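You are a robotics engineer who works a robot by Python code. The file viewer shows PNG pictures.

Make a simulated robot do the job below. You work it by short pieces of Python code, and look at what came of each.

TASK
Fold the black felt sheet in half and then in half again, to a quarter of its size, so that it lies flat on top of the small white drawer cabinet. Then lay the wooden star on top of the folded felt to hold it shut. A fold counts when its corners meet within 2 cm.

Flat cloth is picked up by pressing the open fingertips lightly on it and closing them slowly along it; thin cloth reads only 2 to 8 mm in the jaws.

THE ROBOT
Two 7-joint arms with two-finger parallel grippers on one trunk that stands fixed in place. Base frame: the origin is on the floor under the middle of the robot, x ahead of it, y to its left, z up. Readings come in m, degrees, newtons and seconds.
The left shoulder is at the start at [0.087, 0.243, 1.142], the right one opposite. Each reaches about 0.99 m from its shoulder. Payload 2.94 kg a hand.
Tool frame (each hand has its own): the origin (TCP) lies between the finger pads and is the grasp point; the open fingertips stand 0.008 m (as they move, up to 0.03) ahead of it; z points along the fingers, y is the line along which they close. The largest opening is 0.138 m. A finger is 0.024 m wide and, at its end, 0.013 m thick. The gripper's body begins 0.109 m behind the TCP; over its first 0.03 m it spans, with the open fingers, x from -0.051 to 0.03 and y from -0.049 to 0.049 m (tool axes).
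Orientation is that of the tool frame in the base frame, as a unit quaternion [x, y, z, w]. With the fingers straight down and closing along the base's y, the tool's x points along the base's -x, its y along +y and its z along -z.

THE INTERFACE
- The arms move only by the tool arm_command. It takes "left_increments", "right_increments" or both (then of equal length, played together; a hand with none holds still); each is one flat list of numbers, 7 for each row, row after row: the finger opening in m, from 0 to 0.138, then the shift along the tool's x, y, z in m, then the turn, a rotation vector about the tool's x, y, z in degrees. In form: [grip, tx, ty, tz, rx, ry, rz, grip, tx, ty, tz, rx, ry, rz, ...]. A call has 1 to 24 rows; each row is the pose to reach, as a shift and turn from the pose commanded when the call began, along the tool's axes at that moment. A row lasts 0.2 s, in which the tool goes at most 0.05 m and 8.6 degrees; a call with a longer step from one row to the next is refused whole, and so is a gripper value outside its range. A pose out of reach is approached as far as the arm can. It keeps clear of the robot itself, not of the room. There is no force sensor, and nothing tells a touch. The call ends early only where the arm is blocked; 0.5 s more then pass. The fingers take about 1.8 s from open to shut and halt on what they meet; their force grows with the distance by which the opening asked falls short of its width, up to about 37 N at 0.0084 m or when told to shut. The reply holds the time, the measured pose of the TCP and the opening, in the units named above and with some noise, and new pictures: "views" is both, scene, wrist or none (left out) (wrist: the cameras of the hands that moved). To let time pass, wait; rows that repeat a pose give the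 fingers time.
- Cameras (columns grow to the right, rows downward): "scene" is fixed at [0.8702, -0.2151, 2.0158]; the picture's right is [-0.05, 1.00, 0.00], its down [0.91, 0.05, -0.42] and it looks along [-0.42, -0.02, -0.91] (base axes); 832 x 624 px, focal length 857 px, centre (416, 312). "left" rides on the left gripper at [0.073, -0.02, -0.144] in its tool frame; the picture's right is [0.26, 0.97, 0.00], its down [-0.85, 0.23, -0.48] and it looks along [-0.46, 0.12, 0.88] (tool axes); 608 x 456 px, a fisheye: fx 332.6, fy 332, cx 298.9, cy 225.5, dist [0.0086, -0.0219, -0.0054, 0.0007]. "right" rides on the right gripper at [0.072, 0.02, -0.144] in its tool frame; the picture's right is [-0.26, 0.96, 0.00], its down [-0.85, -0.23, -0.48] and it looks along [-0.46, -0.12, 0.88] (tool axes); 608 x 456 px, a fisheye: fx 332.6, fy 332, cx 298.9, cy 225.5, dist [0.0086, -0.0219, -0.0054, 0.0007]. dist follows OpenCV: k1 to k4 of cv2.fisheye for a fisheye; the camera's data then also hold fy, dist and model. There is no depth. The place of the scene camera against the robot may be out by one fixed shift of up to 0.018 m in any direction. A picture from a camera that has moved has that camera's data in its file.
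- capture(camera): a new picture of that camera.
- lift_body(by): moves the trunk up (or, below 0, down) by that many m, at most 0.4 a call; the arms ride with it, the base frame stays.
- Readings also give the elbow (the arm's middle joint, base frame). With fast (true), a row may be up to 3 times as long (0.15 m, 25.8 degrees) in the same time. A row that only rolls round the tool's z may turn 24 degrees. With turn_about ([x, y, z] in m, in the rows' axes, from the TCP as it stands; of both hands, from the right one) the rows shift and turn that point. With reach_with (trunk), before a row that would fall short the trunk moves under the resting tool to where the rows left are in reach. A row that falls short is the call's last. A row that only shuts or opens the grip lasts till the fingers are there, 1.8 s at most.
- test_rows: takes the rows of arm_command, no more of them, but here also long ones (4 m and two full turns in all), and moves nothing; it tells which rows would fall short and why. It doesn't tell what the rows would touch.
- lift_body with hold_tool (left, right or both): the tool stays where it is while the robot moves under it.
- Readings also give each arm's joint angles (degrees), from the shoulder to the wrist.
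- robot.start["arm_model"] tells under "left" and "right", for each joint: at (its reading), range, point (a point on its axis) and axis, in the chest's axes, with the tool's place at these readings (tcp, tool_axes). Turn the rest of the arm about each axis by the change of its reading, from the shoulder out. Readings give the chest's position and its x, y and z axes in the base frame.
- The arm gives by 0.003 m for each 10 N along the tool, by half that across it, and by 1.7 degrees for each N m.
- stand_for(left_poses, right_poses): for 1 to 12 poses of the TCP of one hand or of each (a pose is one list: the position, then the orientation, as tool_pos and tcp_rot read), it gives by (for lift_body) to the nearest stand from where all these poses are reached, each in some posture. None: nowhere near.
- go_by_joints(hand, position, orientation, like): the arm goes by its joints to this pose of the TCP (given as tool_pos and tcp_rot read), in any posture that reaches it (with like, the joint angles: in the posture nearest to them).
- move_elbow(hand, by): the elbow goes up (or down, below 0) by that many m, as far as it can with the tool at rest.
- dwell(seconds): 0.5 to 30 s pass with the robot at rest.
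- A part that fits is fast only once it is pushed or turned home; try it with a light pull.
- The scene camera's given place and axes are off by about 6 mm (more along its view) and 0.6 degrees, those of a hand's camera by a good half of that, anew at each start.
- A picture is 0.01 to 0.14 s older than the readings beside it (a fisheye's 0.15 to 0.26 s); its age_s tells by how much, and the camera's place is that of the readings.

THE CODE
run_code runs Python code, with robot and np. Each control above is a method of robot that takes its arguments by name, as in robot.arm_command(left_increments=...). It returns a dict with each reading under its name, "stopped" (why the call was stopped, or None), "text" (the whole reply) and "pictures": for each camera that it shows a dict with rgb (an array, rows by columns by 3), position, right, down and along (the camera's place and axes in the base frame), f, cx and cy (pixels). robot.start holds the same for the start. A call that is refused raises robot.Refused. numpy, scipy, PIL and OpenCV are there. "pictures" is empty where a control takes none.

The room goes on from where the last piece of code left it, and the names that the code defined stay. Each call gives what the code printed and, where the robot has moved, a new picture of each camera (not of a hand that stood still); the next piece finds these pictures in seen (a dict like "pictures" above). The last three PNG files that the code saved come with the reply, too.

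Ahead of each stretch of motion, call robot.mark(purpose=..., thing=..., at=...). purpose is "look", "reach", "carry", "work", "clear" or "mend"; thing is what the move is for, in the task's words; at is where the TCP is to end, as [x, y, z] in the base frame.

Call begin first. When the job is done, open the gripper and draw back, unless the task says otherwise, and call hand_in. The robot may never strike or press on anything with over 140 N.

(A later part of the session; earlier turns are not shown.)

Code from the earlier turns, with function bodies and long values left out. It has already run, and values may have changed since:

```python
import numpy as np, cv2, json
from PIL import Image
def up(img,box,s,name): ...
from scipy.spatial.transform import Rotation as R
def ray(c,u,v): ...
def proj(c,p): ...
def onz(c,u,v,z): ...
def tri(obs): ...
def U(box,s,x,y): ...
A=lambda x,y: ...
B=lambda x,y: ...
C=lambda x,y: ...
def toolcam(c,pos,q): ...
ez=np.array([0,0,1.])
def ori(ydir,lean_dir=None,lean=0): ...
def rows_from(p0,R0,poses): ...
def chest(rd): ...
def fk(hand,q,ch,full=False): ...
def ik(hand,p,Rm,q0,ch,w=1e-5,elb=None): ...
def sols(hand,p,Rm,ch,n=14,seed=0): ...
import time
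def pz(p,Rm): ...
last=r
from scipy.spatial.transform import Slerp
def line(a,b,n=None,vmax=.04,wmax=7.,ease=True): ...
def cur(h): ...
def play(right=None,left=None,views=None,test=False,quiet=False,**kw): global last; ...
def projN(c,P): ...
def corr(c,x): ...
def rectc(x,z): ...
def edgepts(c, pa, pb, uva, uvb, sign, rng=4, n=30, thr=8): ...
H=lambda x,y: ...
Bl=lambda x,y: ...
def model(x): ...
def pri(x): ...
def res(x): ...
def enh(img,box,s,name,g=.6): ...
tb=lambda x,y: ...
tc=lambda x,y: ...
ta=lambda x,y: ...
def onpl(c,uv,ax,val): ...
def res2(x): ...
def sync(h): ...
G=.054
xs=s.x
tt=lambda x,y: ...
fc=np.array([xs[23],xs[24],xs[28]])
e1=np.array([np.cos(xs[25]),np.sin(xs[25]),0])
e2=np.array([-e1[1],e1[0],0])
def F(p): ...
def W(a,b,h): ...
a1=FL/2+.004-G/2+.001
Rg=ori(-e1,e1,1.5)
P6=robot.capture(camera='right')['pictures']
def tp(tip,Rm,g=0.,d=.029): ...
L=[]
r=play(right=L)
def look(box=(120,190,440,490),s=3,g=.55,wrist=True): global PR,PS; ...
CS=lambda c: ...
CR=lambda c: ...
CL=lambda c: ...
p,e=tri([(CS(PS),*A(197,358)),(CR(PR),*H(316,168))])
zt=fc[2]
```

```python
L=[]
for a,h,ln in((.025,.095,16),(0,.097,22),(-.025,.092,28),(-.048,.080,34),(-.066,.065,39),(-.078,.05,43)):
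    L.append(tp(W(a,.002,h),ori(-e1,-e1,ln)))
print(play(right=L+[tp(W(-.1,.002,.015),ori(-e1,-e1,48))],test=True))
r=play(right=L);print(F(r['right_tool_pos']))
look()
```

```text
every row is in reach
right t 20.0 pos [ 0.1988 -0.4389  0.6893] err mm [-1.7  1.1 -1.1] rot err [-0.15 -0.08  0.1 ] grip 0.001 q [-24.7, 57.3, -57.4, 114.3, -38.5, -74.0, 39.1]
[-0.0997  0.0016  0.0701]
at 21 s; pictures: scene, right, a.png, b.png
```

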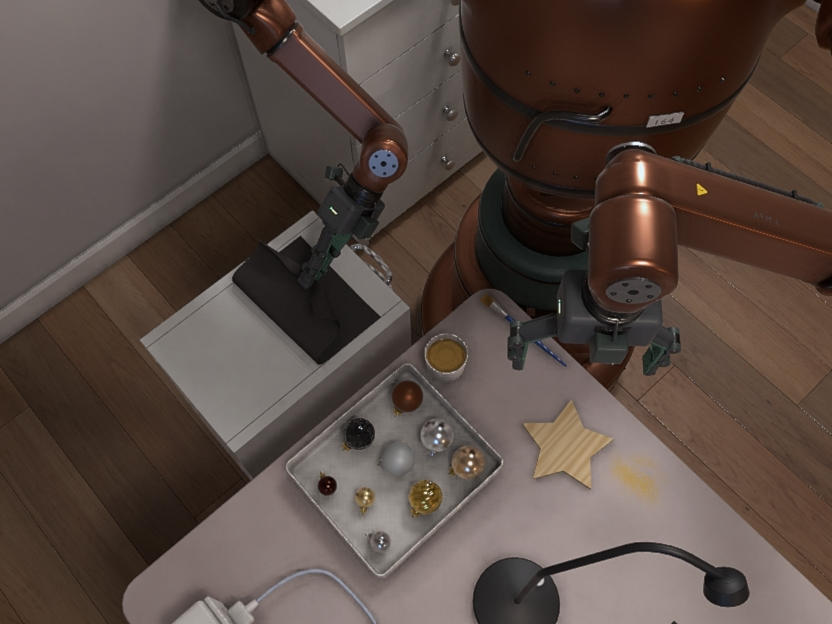

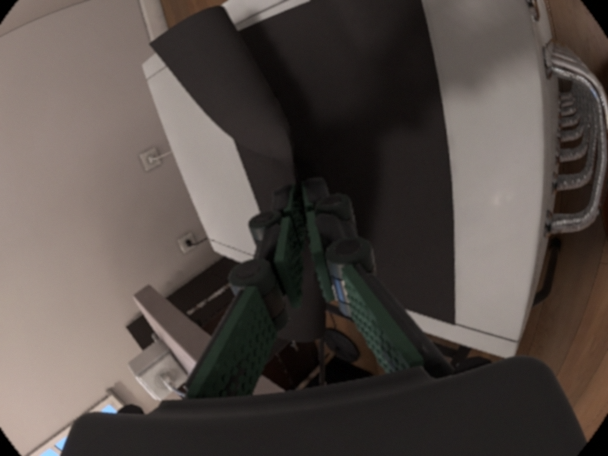

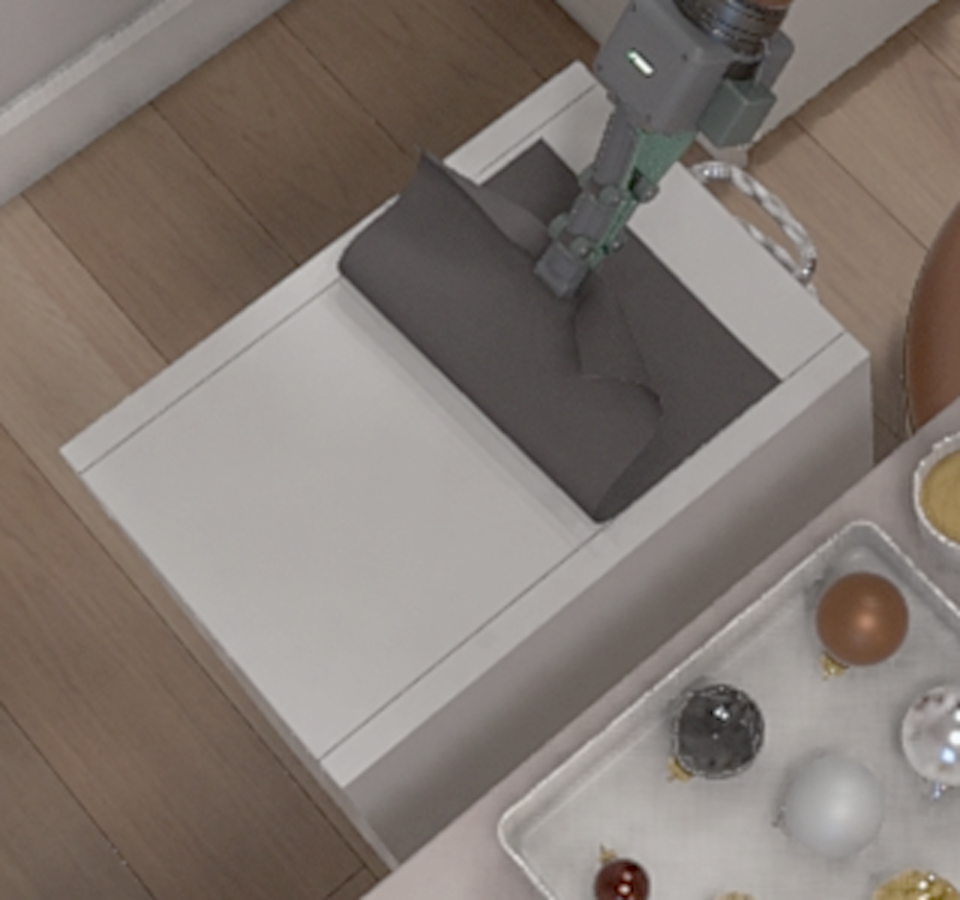

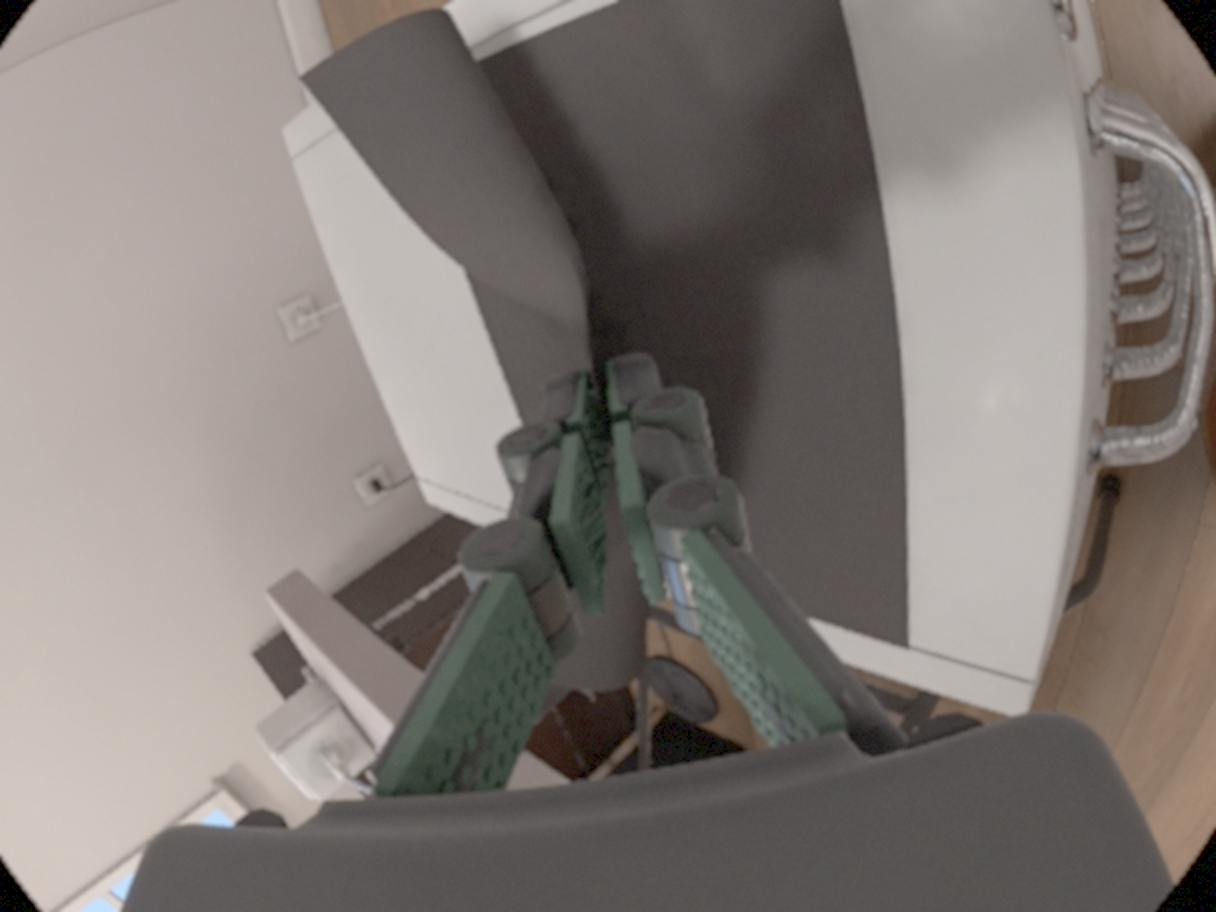

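```python
PSa,PRa=PS,PR
for h in(.01,.02,.03): print(h,'fold',F(onz(CS(PS),*A(340,268),zt+h)),F(onz(CS(PS),*A(470,395),zt+h)),F(onz(CS(PS),*A(598,521),zt+h)))
print('near R',F(onz(CS(PS),*A(541,138),zt+.002)),'near L',F(onz(CS(PS),*A(780,381),zt+.002)),F(onz(CR(PR),*H(909,647),zt+.002)))
p,e=tri([(CS(PS),*A(419,149)),(CR(PR),*H(301,77))]);print('far R',F(p),e)
for uv in(H(468,272),H(520,420)):
    o,d=ray(CR(PR),*uv);print('silh',[F(o+d*(zt+h-o[2])/d[2]) for h in(.02,.03,.04,.05)])
enh(PS['rgb'],(220,220,390,380),6,'a.png',.4)
enh(PR['rgb'],(200,100,400,300),5,'b.png',.35)
```

```text
0.01 fold [ 0.0045 -0.1183  0.01  ] [-0.002   0.0021  0.01  ] [-0.0078  0.1157  0.01  ]
0.02 fold [ 0.0061 -0.1128  0.02  ] [-0.0004  0.0066  0.02  ] [-0.0061  0.1194  0.02  ]
0.03 fold [ 0.0076 -0.1074  0.03  ] [0.0012 0.0112 0.03  ] [-0.0045  0.1232  0.03  ]
near R [-0.1454 -0.1113  0.002 ] near L [-0.1471  0.1161  0.002 ] [-0.1506  0.1164  0.002 ]
far R [-0.0637 -0.1049  0.0956] [np.float64(0.0013854254811531278), np.float64(0.001385425481153148)]
silh [array([ 0.0143, -0.0306,  0.02  ]), array([-0.0016, -0.0335,  0.03  ]), array([-0.0175, -0.0364,  0.04  ]), array([-0.0334, -0.0392,  0.05  ])]
silh [array([0.0133, 0.0372, 0.02  ]), array([-0.0025,  0.0296,  0.03  ]), array([-0.0184,  0.022 ,  0.04  ]), array([-0.0342,  0.0143,  0.05  ])]
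at 21 s; pictures: a.png, b.png
```

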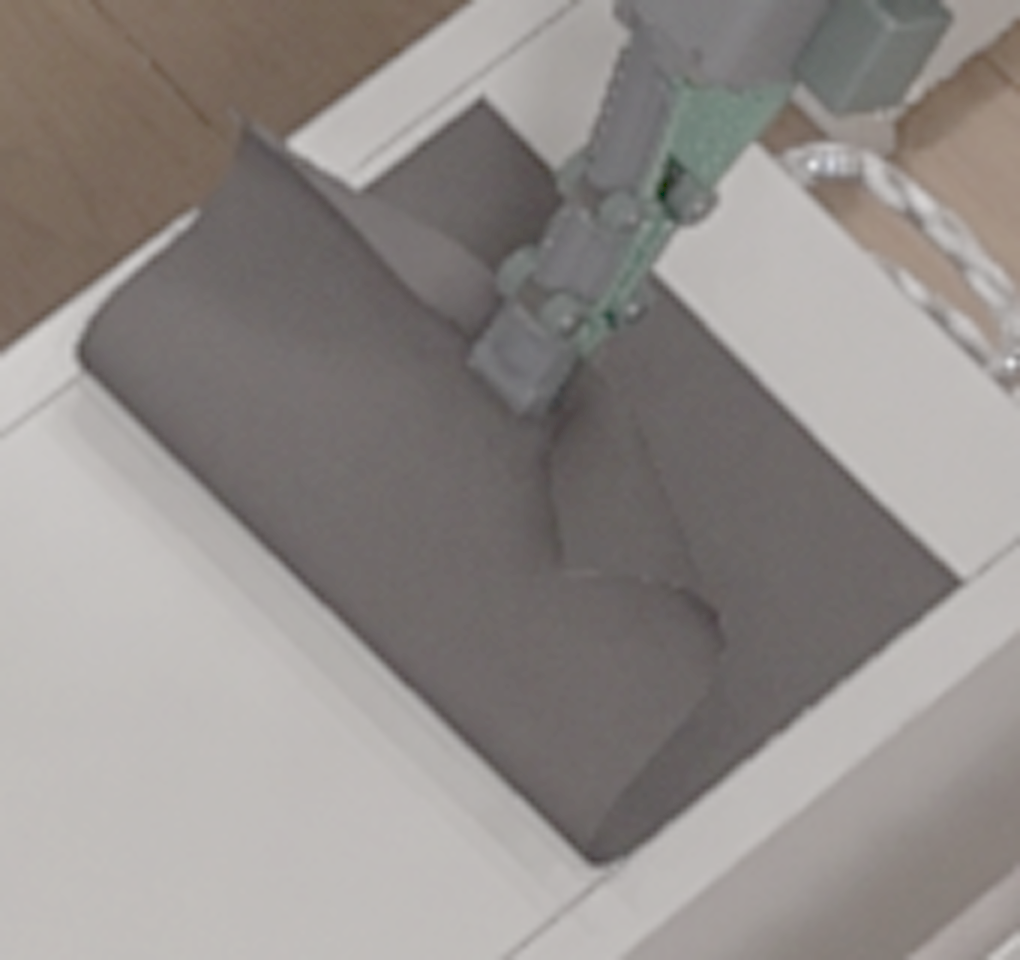

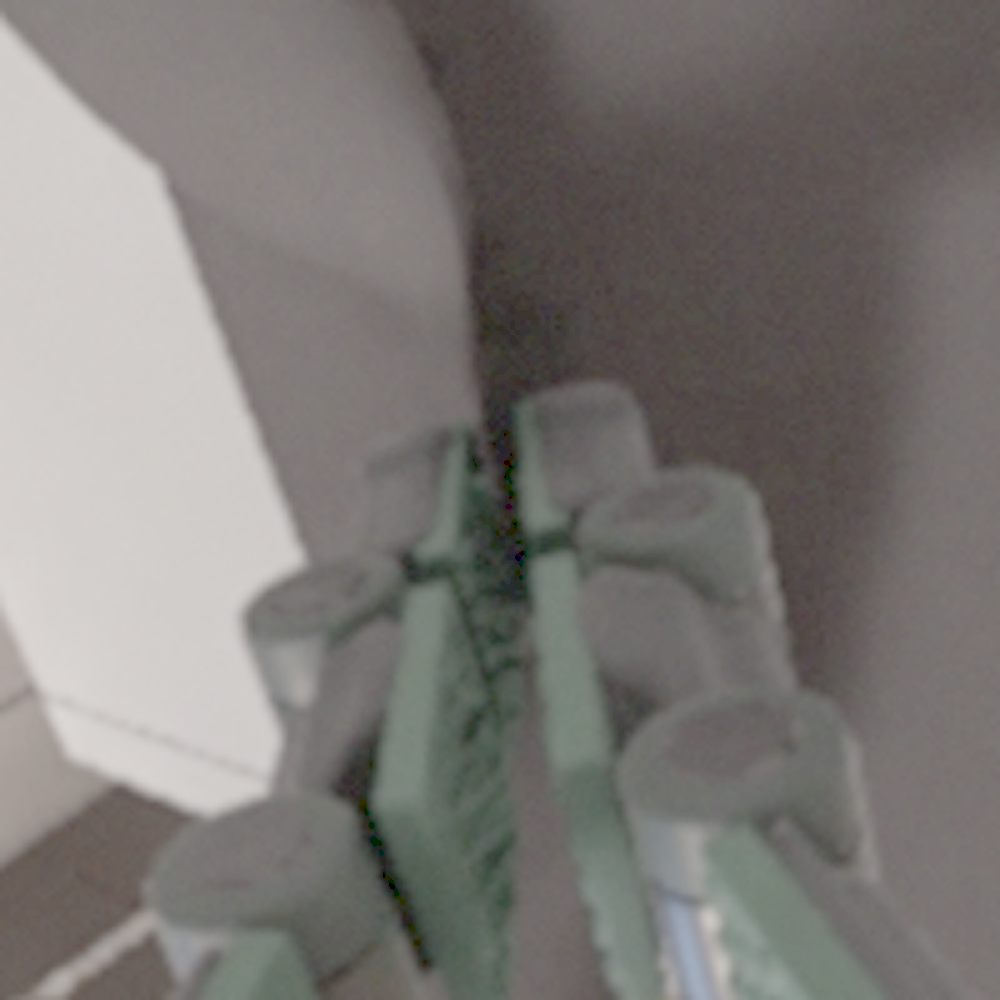

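```python
L=[]
for a,b,h,ln in((-.086,.003,.038,45),(-.093,.004,.026,46.5),(-.097,.005,.018,47),(-.098,.005,.016,47)):
    L.append(tp(W(a,b,h),ori(-e1,-e1,ln)))
Re=ori(-e1,-e1,47);yl=Re.apply([0,1,0]);print(F(fc+yl))
tip0=W(-.098,.005,.016)
for g in(.004,.012,.022,.032,.042,.05,.05):
    L.append(tp(tip0-yl*g/2,Re,g))
r=play(right=L);print(F(r['right_tool_pos']))
look()
```

```text
[-0.682  -0.     -0.7314]
right t 25.6 pos [ 0.1991 -0.4345  0.6701] err mm [-0.4  0.2 -3.1] rot err [ 0.16 -0.19  0.05] grip 0.0504 q [-23.6, 53.0, -59.0, 107.7, -43.8, -74.8, 42.1]
[-0.1026  0.0049  0.0509]
at 26 s; pictures: scene, right, a.png, b.png
```

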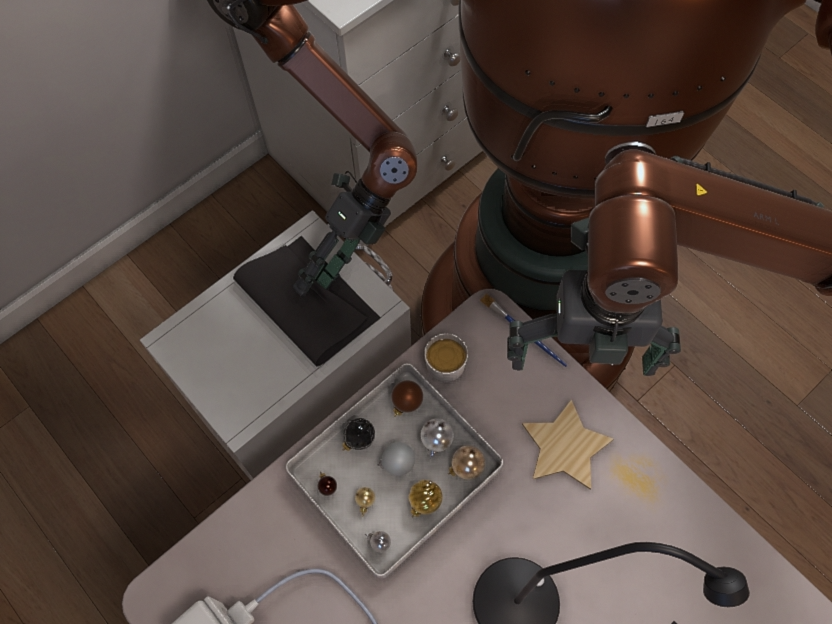

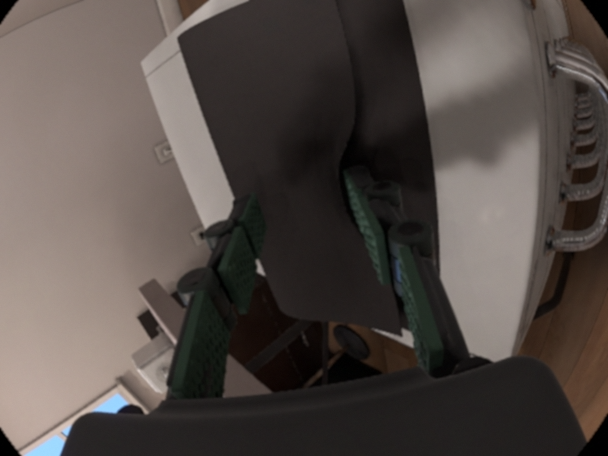

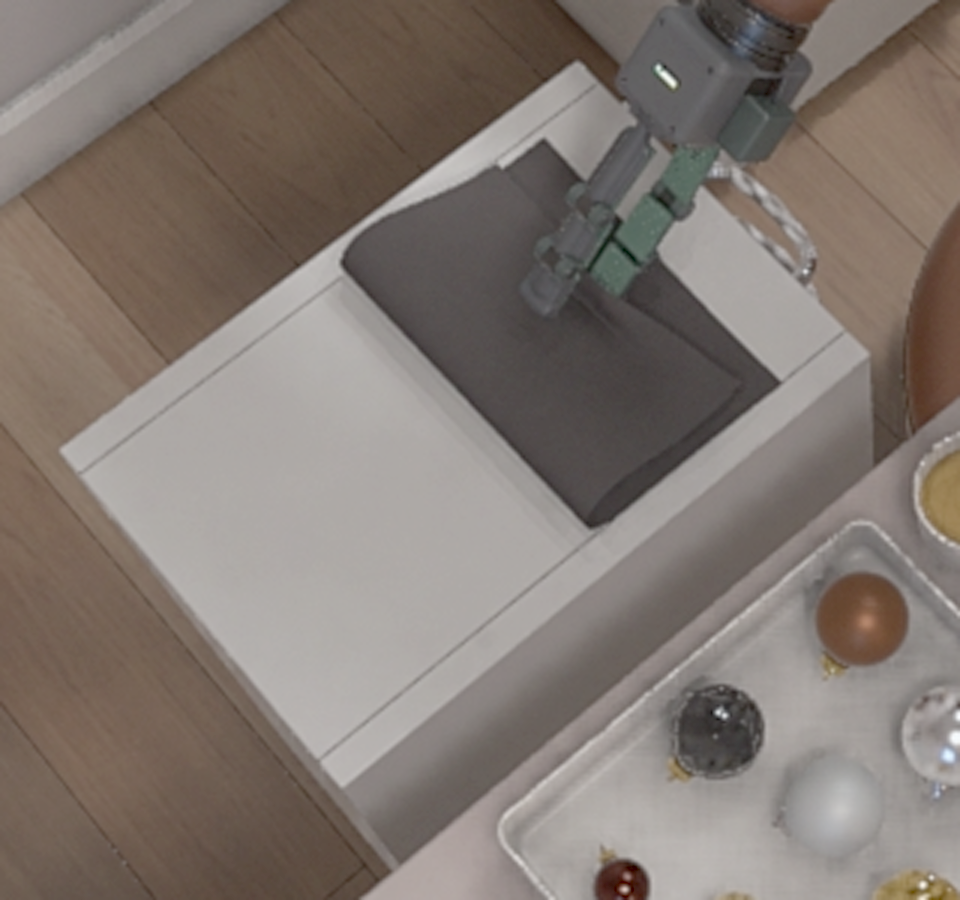

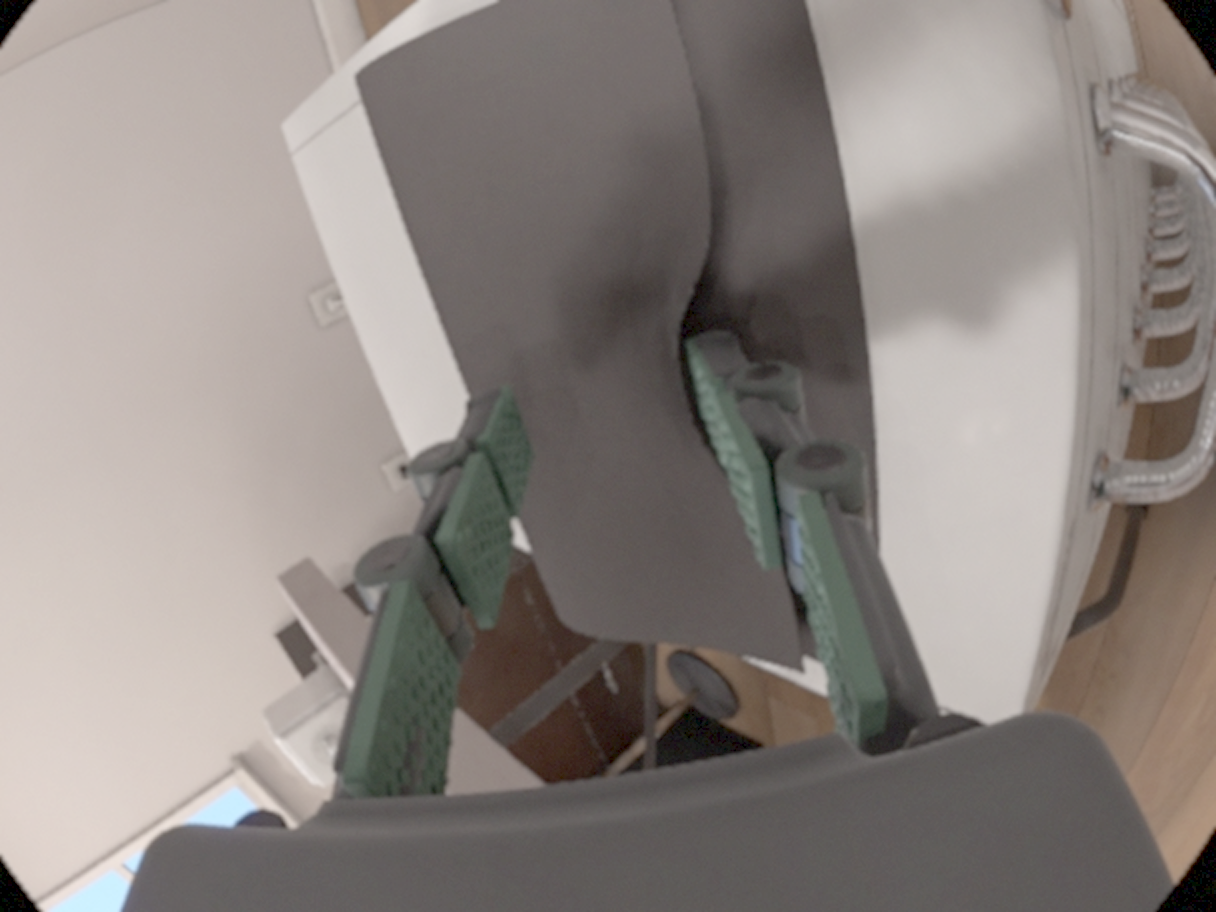

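```python
PSb,PRb=PS,PR
for h in(.01,.02,.03): print(h,'fold',F(onz(CS(PS),*A(341,262),zt+h)),F(onz(CS(PS),*A(470,400),zt+h)),F(onz(CS(PS),*A(592,529),zt+h)))
print('near R',F(onz(CS(PS),*A(544,138),zt+.002)),'near L',F(onz(CS(PS),*A(781,382),zt+.002)))
p,e=tri([(CS(PS),*A(742,381)),(CR(PR),*H(803,668))]);print('top L',F(p),e)
for h in(.004,.01,.02): print('top R',F(onz(CS(PS),*A(499,166),zt+h)))
for uv in(H(672,0),H(700,110),H(711,220),H(696,285),H(678,340),H(690,410),H(730,490)):
    o,d=ray(CR(PR),*uv);print('edge',[F(o+d*(zt+h-o[2])/d[2]) for h in(.004,.01,.02)])
Rt=R.from_quat(last['right_tcp_rot']);pt=np.array(last['right_tool_pos'])
print('lower tip',F(pt+Rt.apply([0,.025,.0295])),'upper',F(pt+Rt.apply([0,-.025,.0295])))
enh(PS['rgb'],(220,220,390,380),6,'a.png',.4)
enh(PR['rgb'],(240,80,460,340),4,'b.png',.35)
```

```text
0.01 fold [ 0.0016 -0.1212  0.01  ] [0.     0.0046 0.01  ] [-0.002   0.1172  0.01  ]
0.02 fold [ 0.0032 -0.1157  0.02  ] [0.0016 0.0092 0.02  ] [-0.0004  0.121   0.02  ]
0.03 fold [ 0.0047 -0.1102  0.03  ] [0.0032 0.0138 0.03  ] [0.0012 0.1247 0.03  ]
near R [-0.1468 -0.11    0.002 ] near L [-0.1471  0.117   0.002 ]
top L [-0.1269  0.1067  0.0167] [np.float64(0.00040985694037357507), np.float64(0.0004098569403736766)]
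top R [-0.1129 -0.1122  0.004 ]
top R [-0.1115 -0.1089  0.01  ]
top R [-0.1091 -0.1035  0.02  ]
edge [array([-0.1154, -0.0942,  0.004 ]), array([-0.1203, -0.093 ,  0.01  ]), array([-0.1284, -0.091 ,  0.02  ])]
edge [array([-0.1148, -0.0654,  0.004 ]), array([-0.1197, -0.0655,  0.01  ]), array([-0.1278, -0.0656,  0.02  ])]
edge [array([-0.1098, -0.0369,  0.004 ]), array([-0.115 , -0.0383,  0.01  ]), array([-0.1235, -0.0406,  0.02  ])]
edge [array([-0.0995, -0.0186,  0.004 ]), array([-0.105 , -0.0209,  0.01  ]), array([-0.1144, -0.0246,  0.02  ])]
edge [array([-0.0874, -0.001 ,  0.004 ]), array([-0.0936, -0.0041,  0.01  ]), array([-0.1038, -0.0091,  0.02  ])]
edge [array([-0.0856,  0.023 ,  0.004 ]), array([-0.0918,  0.0189,  0.01  ]), array([-0.1022,  0.0119,  0.02  ])]
edge [array([-0.0958,  0.0506,  0.004 ]), array([-0.1015,  0.0452,  0.01  ]), array([-0.1112,  0.0362,  0.02  ])]
lower tip [-0.0981  0.005   0.0125] upper [-0.064   0.0049  0.0491]
at 26 s; pictures: a.png, b.png
```

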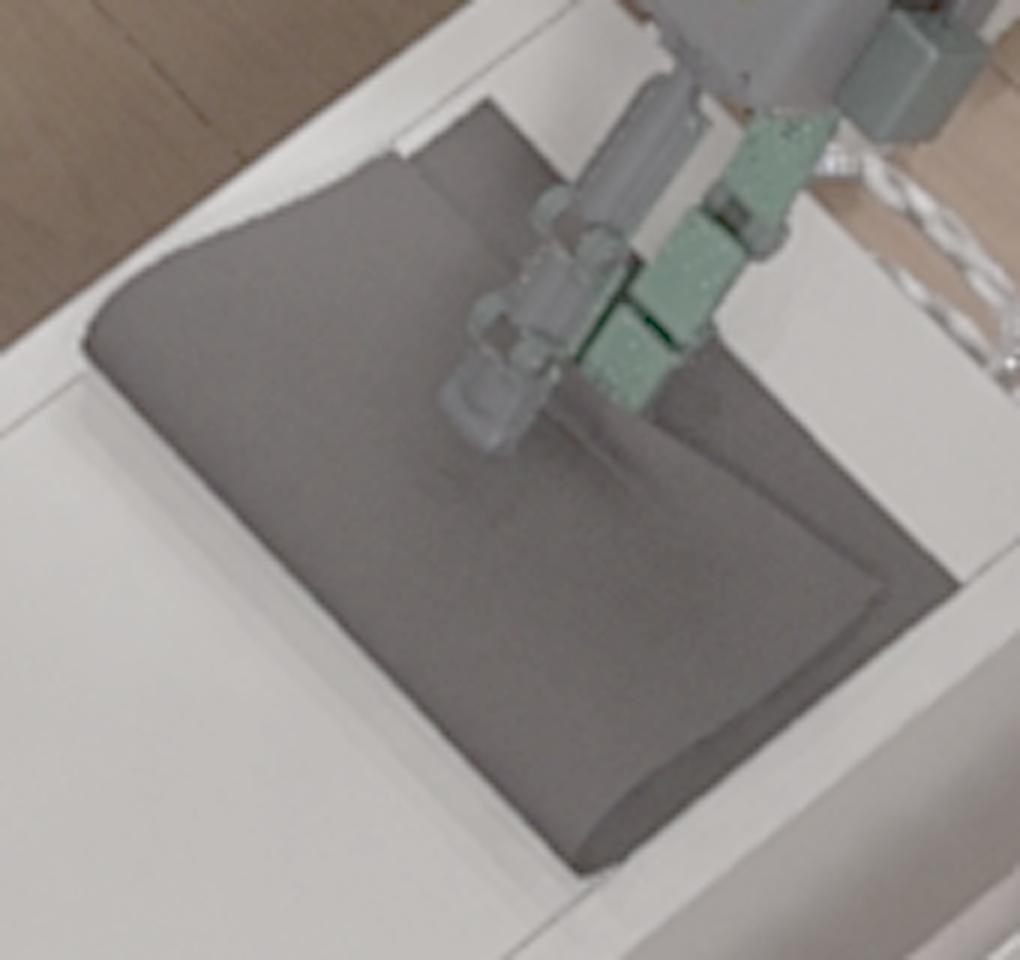

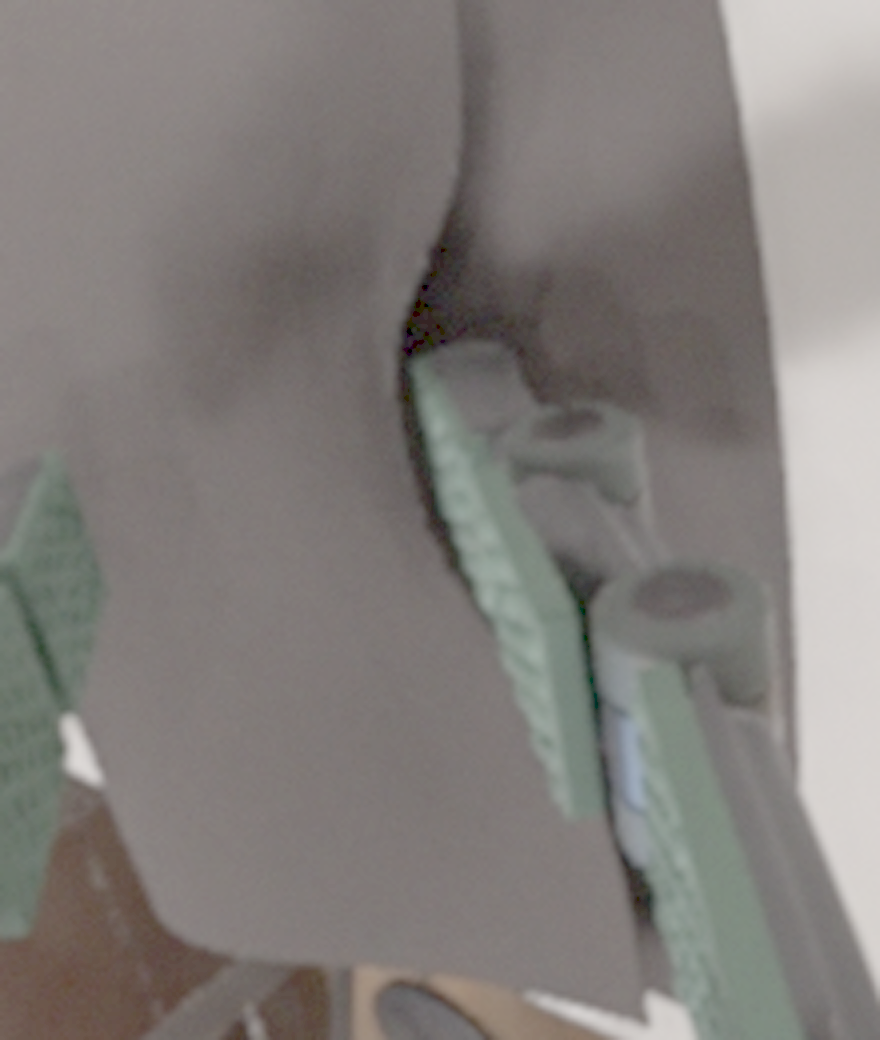

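```python
Z=lambda x,y:U((220,220),6,x,y)
def onb(c,uv,b):
    o,d=ray(c,*uv);return F(o+d*(b-(o-fc)@e2)/(d@e2))
for uv in[(580,875),(585,845),(605,810),(640,780),(700,745),(760,700),(820,650),(880,588)]: print('L',onb(CS(PS),Z(*uv),.114))
for uv in[(85,345),(100,305),(140,268),(200,238),(260,215),(330,180),(390,150)]: print('R',onb(CS(PS),Z(*uv),-.113))
for uv in[(560,622),(585,637),(640,643),(720,652),(803,668)]: print('Lw',onb(CR(PR),H(*uv),.112))
for uv in[(356,76),(400,48),(450,22),(497,0)]: print('Rw',onb(CR(PR),H(*uv),-.113))
# heavy elastica: shortest flap that does not spring open, in bending lengths
from scipy.integrate import solve_ivp
def shoot(L,Fv=0):
    s=solve_ivp(lambda s,y:[y[1],((L-s)-Fv)*np.cos(y[0]),np.cos(y[0]),np.sin(y[0])],[0,L],[0,0,0,0],dense_output=True,rtol=1e-8);return s
for L in np.arange(2.6,5.1,.2):
    s=shoot(L);y=s.sol(np.linspace(0,L,200));print(round(L,1),s.y[:,-1].round(2),y[3].max().round(2),y[2].max().round(2))
```

```text
L [-0.0023  0.114   0.0061]
L [-0.0067  0.114   0.0226]
L [-0.0158  0.114   0.0344]
L [-0.029   0.114   0.0356]
L [-0.0504  0.114   0.0273]
L [-0.0729  0.114   0.0252]
L [-0.096   0.114   0.0262]
L [-0.1198  0.114   0.0349]
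R [ 0.0033 -0.113   0.0238]
R [-0.0059 -0.113   0.038 ]
R [-0.0218 -0.113   0.0416]
R [-0.0428 -0.113   0.0343]
R [-0.0633 -0.113   0.0235]
R [-0.0887 -0.113   0.0147]
R [-0.1108 -0.113   0.007 ]
Lw [-0.026   0.112   0.0448]
Lw [-0.0422  0.112   0.0447]
Lw [-0.064   0.112   0.0347]
Lw [-0.0937  0.112   0.0221]
Lw [-0.1245  0.112   0.0133]
Rw [ 0.0067 -0.113   0.0309]
Rw [-0.0221 -0.113   0.0262]
Rw [-0.0444 -0.113   0.0194]
Rw [-0.0622 -0.113   0.0135]
2.6 [ 3.81  1.4  -0.08  0.98] 1.13 0.94
2.8 [ 4.11  1.21 -0.31  0.73] 1.08 0.9
3.0 [ 4.28  0.98 -0.5   0.48] 1.03 0.86
3.2 [ 4.31  0.7  -0.69  0.24] 0.99 0.83
3.4 [ 4.17  0.36 -0.93  0.06] 0.96 0.8
3.6 [ 3.83 -0.07 -1.26  0.  ] 0.93 0.77
3.8 [ 3.22 -0.59 -1.66  0.18] 0.9 0.75
4.0 [ 2.35 -1.18 -1.93  0.69] 0.87 0.73
4.2 [ 1.28 -1.65 -1.72  1.35] 1.35 0.71
4.4 [ 0.21 -1.83 -1.09  1.67] 1.67 0.69
4.6 [-0.65 -1.74 -0.5   1.51] 1.62 0.68
4.8 [-1.25 -1.51 -0.16  1.14] 1.58 0.66
5.0 [-1.6  -1.23  0.02  0.76] 1.54 0.65
at 26 s; pictures: none, as the robot has not moved
```

```python
def yawv(d): return np.array([np.cos(np.radians(d)),np.sin(np.radians(d)),0])
print(last['chest position'],last['trunk travel left (down, up)'])
t=time.time()
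Rr=ori(e2,-e2,45);pr=tp(W(-.078,-.10,.025),Rr)[1]
for b in(-.05,.055):
  for ld in(45,70,90):
    for ln in(0,20,35):
        d=yawv(ld);y=np.cross(ez,d)   # tool x = y cross z = -d : camera on the far side from the lean
        out=[]
        for sg in(1,-1):
            Rm=ori(y*sg,d,ln);p=tp(W(-.078,b,.035),Rm)[1]
            out.append(robot.stand_for(left_poses=[pz(p,Rm)])['text'])
        print(b,ld,ln,out)
print(time.time()-t)
```

```text
[0.0126, -0.0006, 1.2787] [-0.45, 0.284]
-0.05 45 0 ['by: None', 'by: None']
-0.05 45 20 ['by: -0.4', 'by: -0.4']
-0.05 45 35 ['by: -0.4', 'by: -0.4']
-0.05 70 0 ['by: None', 'by: None']
-0.05 70 20 ['by: -0.4', 'by: None']
-0.05 70 35 ['by: -0.4', 'by: -0.3']
-0.05 90 0 ['by: None', 'by: None']
-0.05 90 20 ['by: -0.4', 'by: None']
-0.05 90 35 ['by: -0.3', 'by: -0.3']
0.055 45 0 ['by: -0.4', 'by: -0.4']
0.055 45 20 ['by: -0.4', 'by: -0.4']
0.055 45 35 ['by: -0.4', 'by: -0.4']
0.055 70 0 ['by: -0.4', 'by: -0.4']
0.055 70 20 ['by: -0.3', 'by: -0.3']
0.055 70 35 ['by: -0.2', 'by: -0.2']
0.055 90 0 ['by: -0.4', 'by: -0.4']
0.055 90 20 ['by: -0.3', 'by: -0.3']
0.055 90 35 ['by: -0.2', 'by: -0.2']
5.03808856010437
at 26 s; pictures: scene
```

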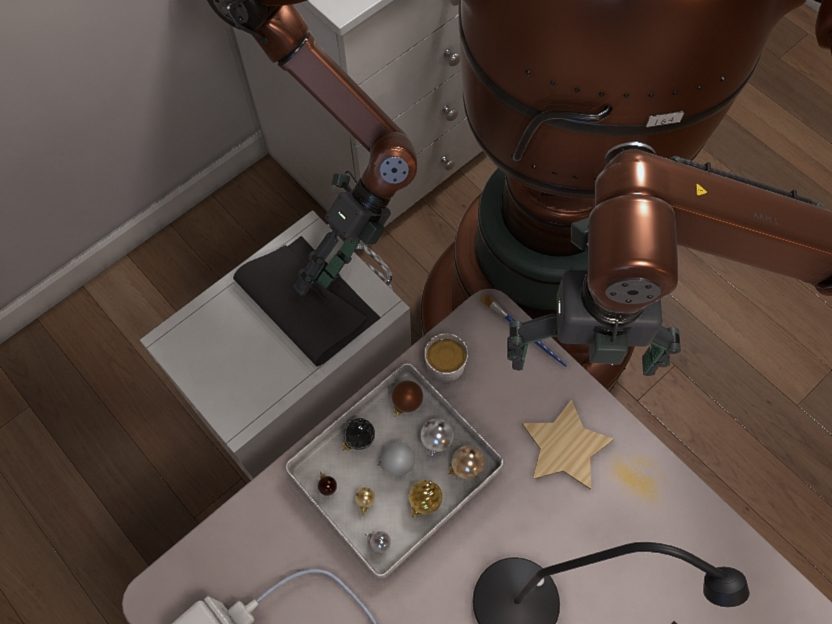

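```python
def tipd(g): return .030-(.075-np.sqrt(.075**2-(g/2-.016)**2))
print([round(tipd(g),4) for g in(0,.03,.06,.1,.11,.138)])
R2=ori(e2)
robot.mark(purpose='mend',thing='black felt sheet',at=[float(v) for v in W(-.025,0,.015+tipd(.11))])
def spline(keys,n):
    # keys: list of (g,p,R); smooth path through them, even in a mixed measure of shift and turn
    from scipy.interpolate import PchipInterpolator
    from scipy.spatial.transform import RotationSpline
    t=[0]
    for (g0,pa,Ra),(g1,pb,Rb) in zip(keys,keys[1:]):
        t.append(t[-1]+max(np.linalg.norm(pb-pa)/.04,np.degrees((Ra.inv()*Rb).magnitude())/7.,abs(g1-g0)/.016,.5))
    t=np.array(t)
    if n is None: n=int(np.ceil(t[-1]*1.1))
    Pp=PchipInterpolator(t,np.array([np.r_[k[0],k[1]] for k in keys]));sl=Slerp(t,R.concatenate([k[2] for k in keys]))
    out=[]
    for i in range(1,n+1):
        u=i/n;u=.75*u+.25*(3*u*u-2*u**3);u=min(t[-1],u*t[-1]);v=Pp(u);out.append((float(v[0]),v[1:],sl(u)))
    return out
c0=cur('right')
k1=(.05,c0[1]-e1*.016+ez*.024,ori(-e1,-e1,42))
k2=(.06,W(-.10,.003,.105),ori(yawv(122),-e1,27))
k3=(.11,W(-.025,.002,.062+tipd(.11)),R2)
L=spline([c0,k1,k2,k3],None);print(len(L),play(right=L,test=True))
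r=play(right=L)
look()
```

```text
[np.float64(0.0283), np.float64(0.03), np.float64(0.0287), np.float64(0.0219), np.float64(0.0191), np.float64(0.0081)]
17 every row is in reach
right t 29.7 pos [ 0.2514 -0.4903  0.697 ] err mm [-0.4  1.3 -3.2] rot err [ 0.12 -0.3   0.07] grip 0.11 q [-23.8, 60.1, -18.0, 118.6, 42.6, -68.5, 73.8]
at 30 s; pictures: scene, right, a.png, b.png
```

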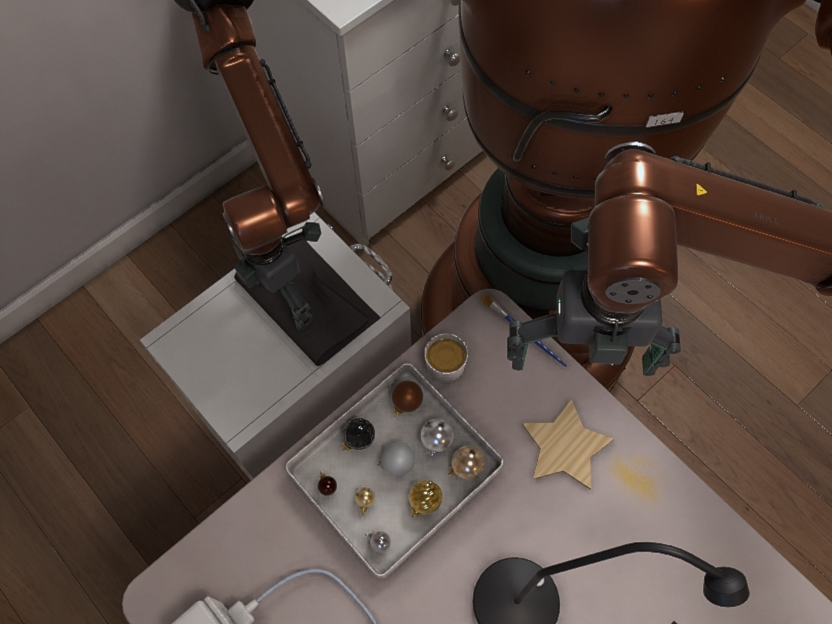

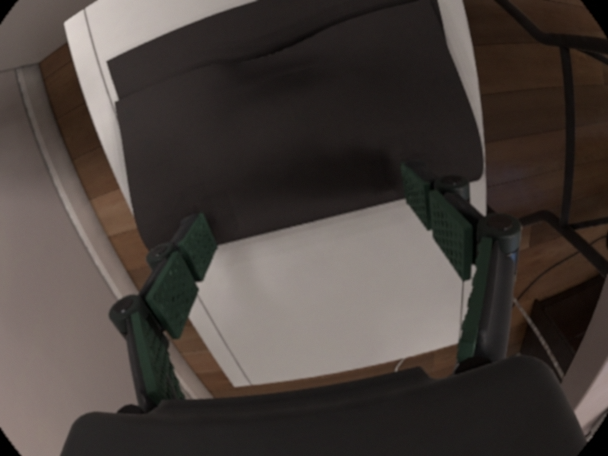

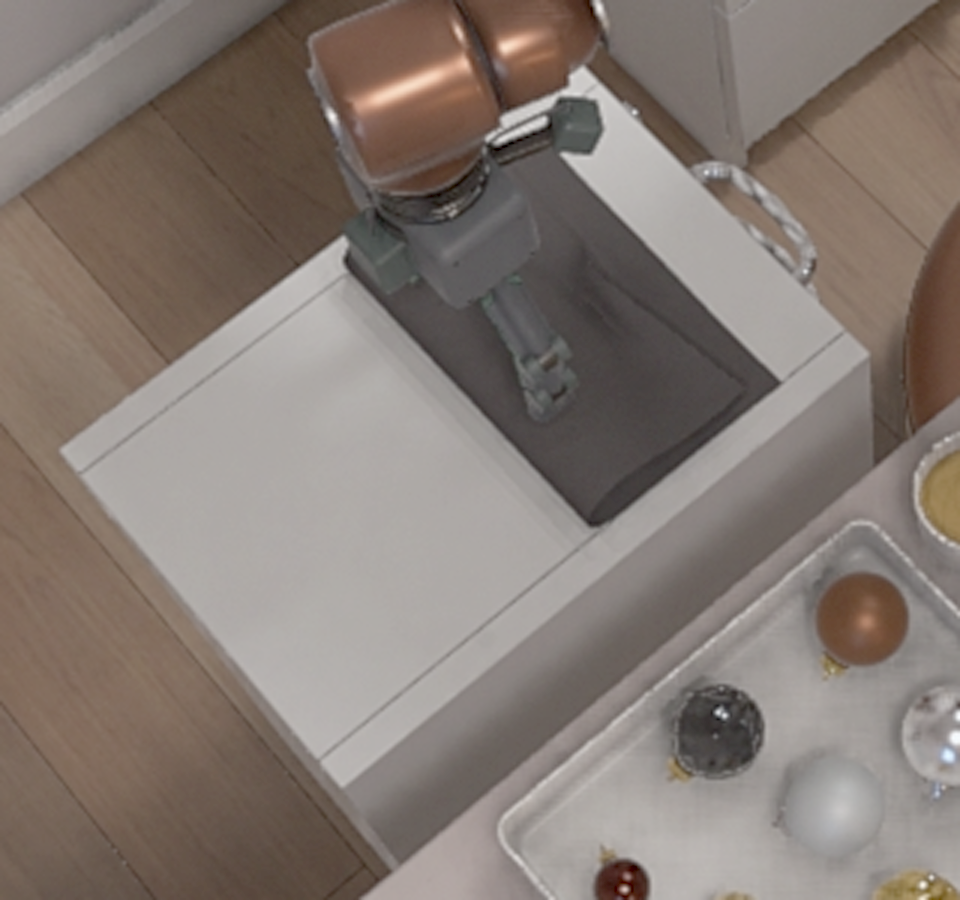

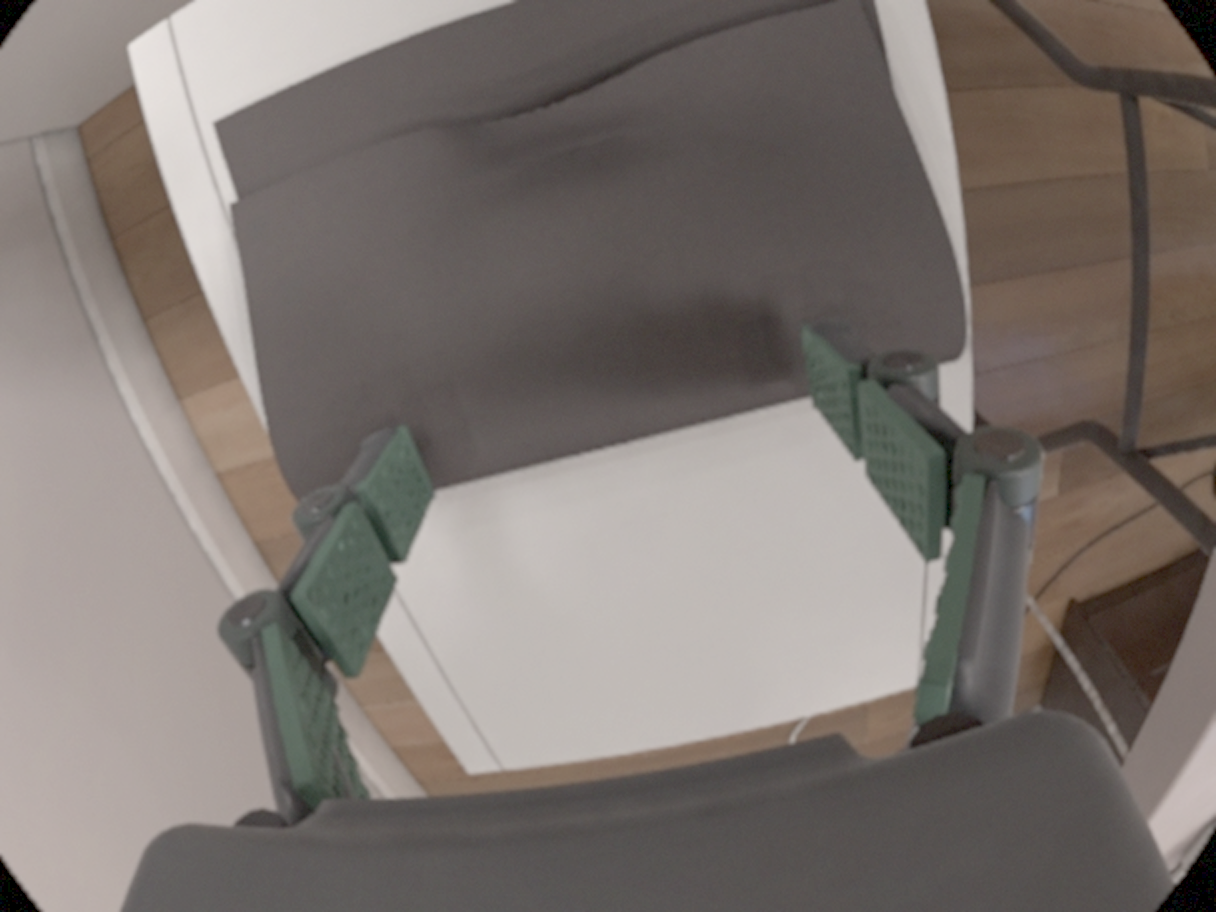

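```python
PSc,PRc=PS,PR
print('near R',F(onz(CR(PR),*H(216,124),zt+.002)),'near L',F(onz(CS(PS),*A(781,382),zt+.002)))
print('top R',F(onz(CR(PR),*H(232,206),zt+.005)))
p,e=tri([(CS(PS),*A(745,384)),(CR(PR),*H(862,0))]);print('top L',F(p),e)
for uv in[(330,160),(430,127),(520,113),(600,80),(700,38),(800,7)]:
    print([F(onz(CR(PR),*H(*uv),zt+h)) for h in(.005,.012,.02)])
for h in(.01,.02,.03): print(h,'fold',F(onz(CS(PS),*A(343,260),zt+h)),F(onz(CS(PS),*A(470,397),zt+h)),F(onz(CS(PS),*A(593,526),zt+h)),F(onz(CR(PR),*H(620,443),zt+h)))
enh(PS['rgb'],(220,220,390,380),6,'a.png',.4)
im=PR['rgb'][0:260,90:500].astype(float);im=np.clip((cv2.GaussianBlur(im,(0,0),.8)-10)*5,0,255).astype(np.uint8)
Image.fromarray(cv2.resize(im,None,fx=3,fy=3,interpolation=cv2.INTER_CUBIC)).save('b.png')
```

```text
near R [-0.149  -0.1096  0.002 ] near L [-0.1471  0.117   0.002 ]
top R [-0.1173 -0.1123  0.005 ]
top L [-0.1262  0.1085  0.015 ] [np.float64(0.0007950648772740774), np.float64(0.0007950648772740876)]
[array([-0.1178, -0.0702,  0.005 ]), array([-0.1172, -0.0673,  0.012 ]), array([-0.1165, -0.064 ,  0.02  ])]
[array([-0.116 , -0.0339,  0.005 ]), array([-0.1155, -0.0322,  0.012 ]), array([-0.1149, -0.0303,  0.02  ])]
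[array([-0.1112, -0.005 ,  0.005 ]), array([-0.1108, -0.0042,  0.012 ]), array([-0.1104, -0.0034,  0.02  ])]
[array([-0.1146,  0.0219,  0.005 ]), array([-0.1142,  0.0218,  0.012 ]), array([-0.1136,  0.0216,  0.02  ])]
[array([-0.1211,  0.0557,  0.005 ]), array([-0.1204,  0.0545,  0.012 ]), array([-0.1196,  0.0531,  0.02  ])]
[array([-0.1263,  0.0904,  0.005 ]), array([-0.1254,  0.0881,  0.012 ]), array([-0.1245,  0.0854,  0.02  ])]
0.01 fold [-0.0001 -0.1215  0.01  ] [-0.0012  0.0031  0.01  ] [-0.0036  0.1161  0.01  ] [ 0.0075 -0.0033  0.01  ]
0.02 fold [ 0.0015 -0.116   0.02  ] [0.0004 0.0077 0.02  ] [-0.002   0.1199  0.02  ] [ 0.0024 -0.0023  0.02  ]
0.03 fold [ 0.003  -0.1105  0.03  ] [0.002  0.0123 0.03  ] [-0.0004  0.1237  0.03  ] [-0.0027 -0.0013  0.03  ]
at 30 s; pictures: a.png, b.png
```

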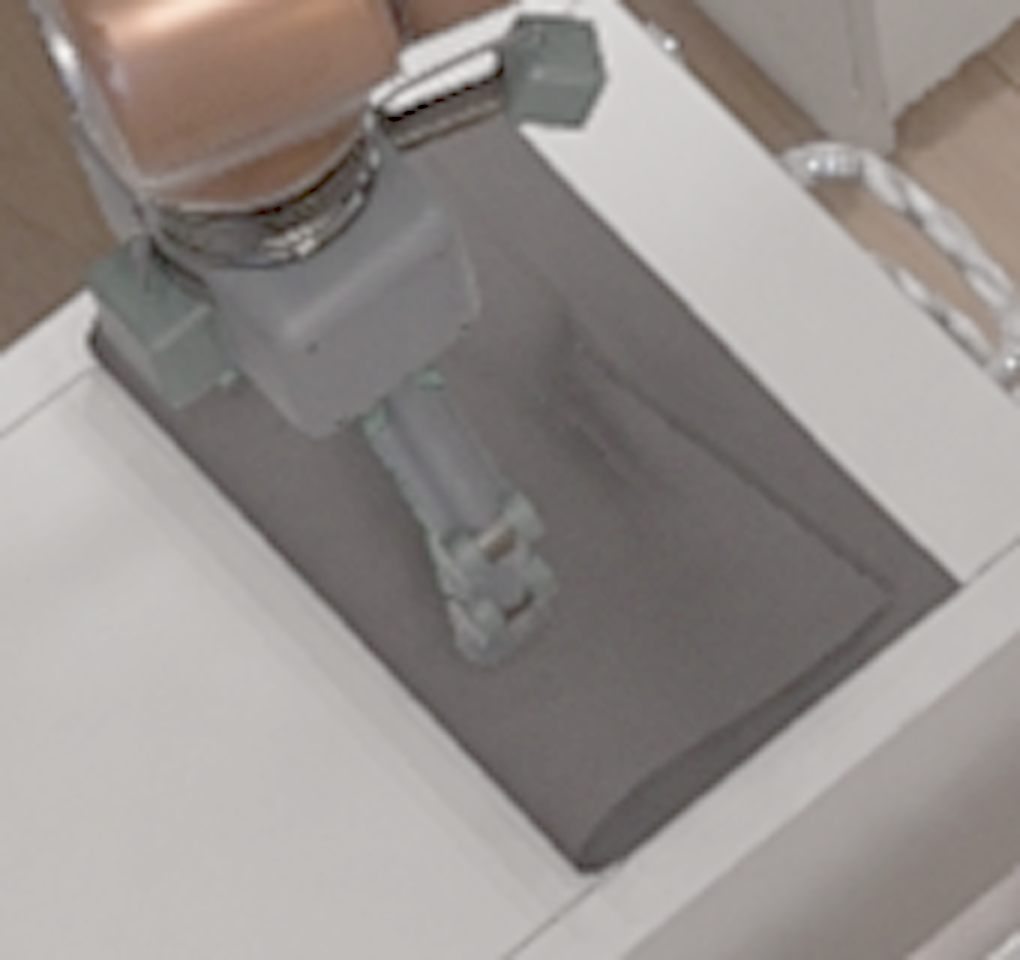

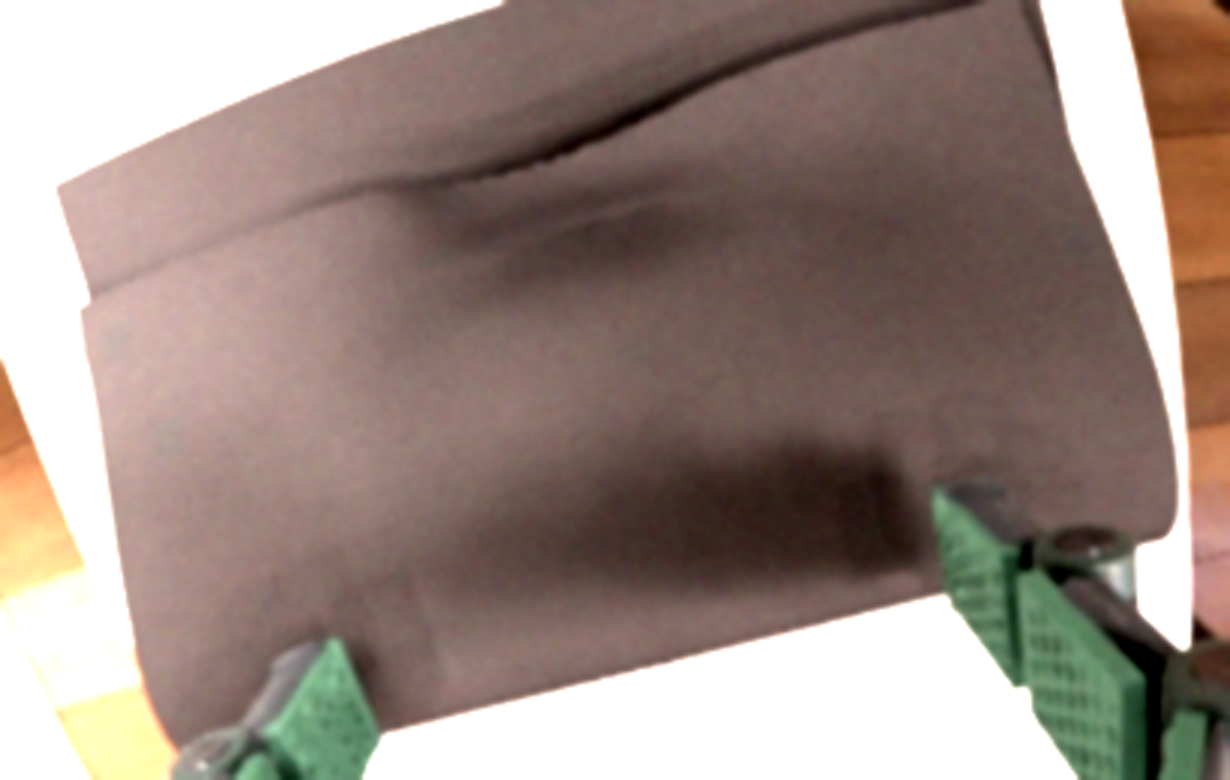

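```python
sync('right')
def Ry(d): return R.from_rotvec(ez*np.radians(d))*R2
L=[(.11,W(a,b,h+tipd(.11)),Ry(y)) for a,b,h,y in((-.018,.002,.051,0),(-.013,.002,.040,0),(-.013,.002,.030,0),(-.017,.002,.024,-.5),(-.023,.003,.019,-1.2),(-.029,.003,.015,-1.9),(-.034,.003,.011,-2.5),(-.035,.003,.008,-2.5))]
r=play(right=L);print(F(r['right_tool_pos']))
def contrast(img,box,s,name,lo=10,k=5):
    x0,y0,x1,y1=box
    im=img[y0:y1,x0:x1].astype(float);im=cv2.GaussianBlur(im,(0,0),.7)
    im=np.clip(im-lo,0,None);im=255*(1-np.exp(-im*k*1.2/255))
    Image.fromarray(cv2.resize(im.astype(np.uint8),None,fx=s,fy=s,interpolation=cv2.INTER_CUBIC)).save(name)
def look2():
    global PS,PR
    PS=robot.capture(camera='scene')['pictures']['scene'];enh(PS['rgb'],(220,220,390,380),6,'a.png',.4)
    PR=robot.capture(camera='right')['pictures']['right'];contrast(PR['rgb'],(0,0,608,456),2,'b.png')
look2()
```

```text
right t 31.6 pos [ 0.2448 -0.4838  0.646 ] err mm [-0.6  0.  -0.2] rot err [-0.06  0.15  0.32] grip 0.11 q [-21.4, 54.6, -22.1, 111.6, 38.4, -66.1, 73.9]
[-0.0354  0.0026  0.0268]
at 32 s; pictures: scene, right, a.png, b.png
```

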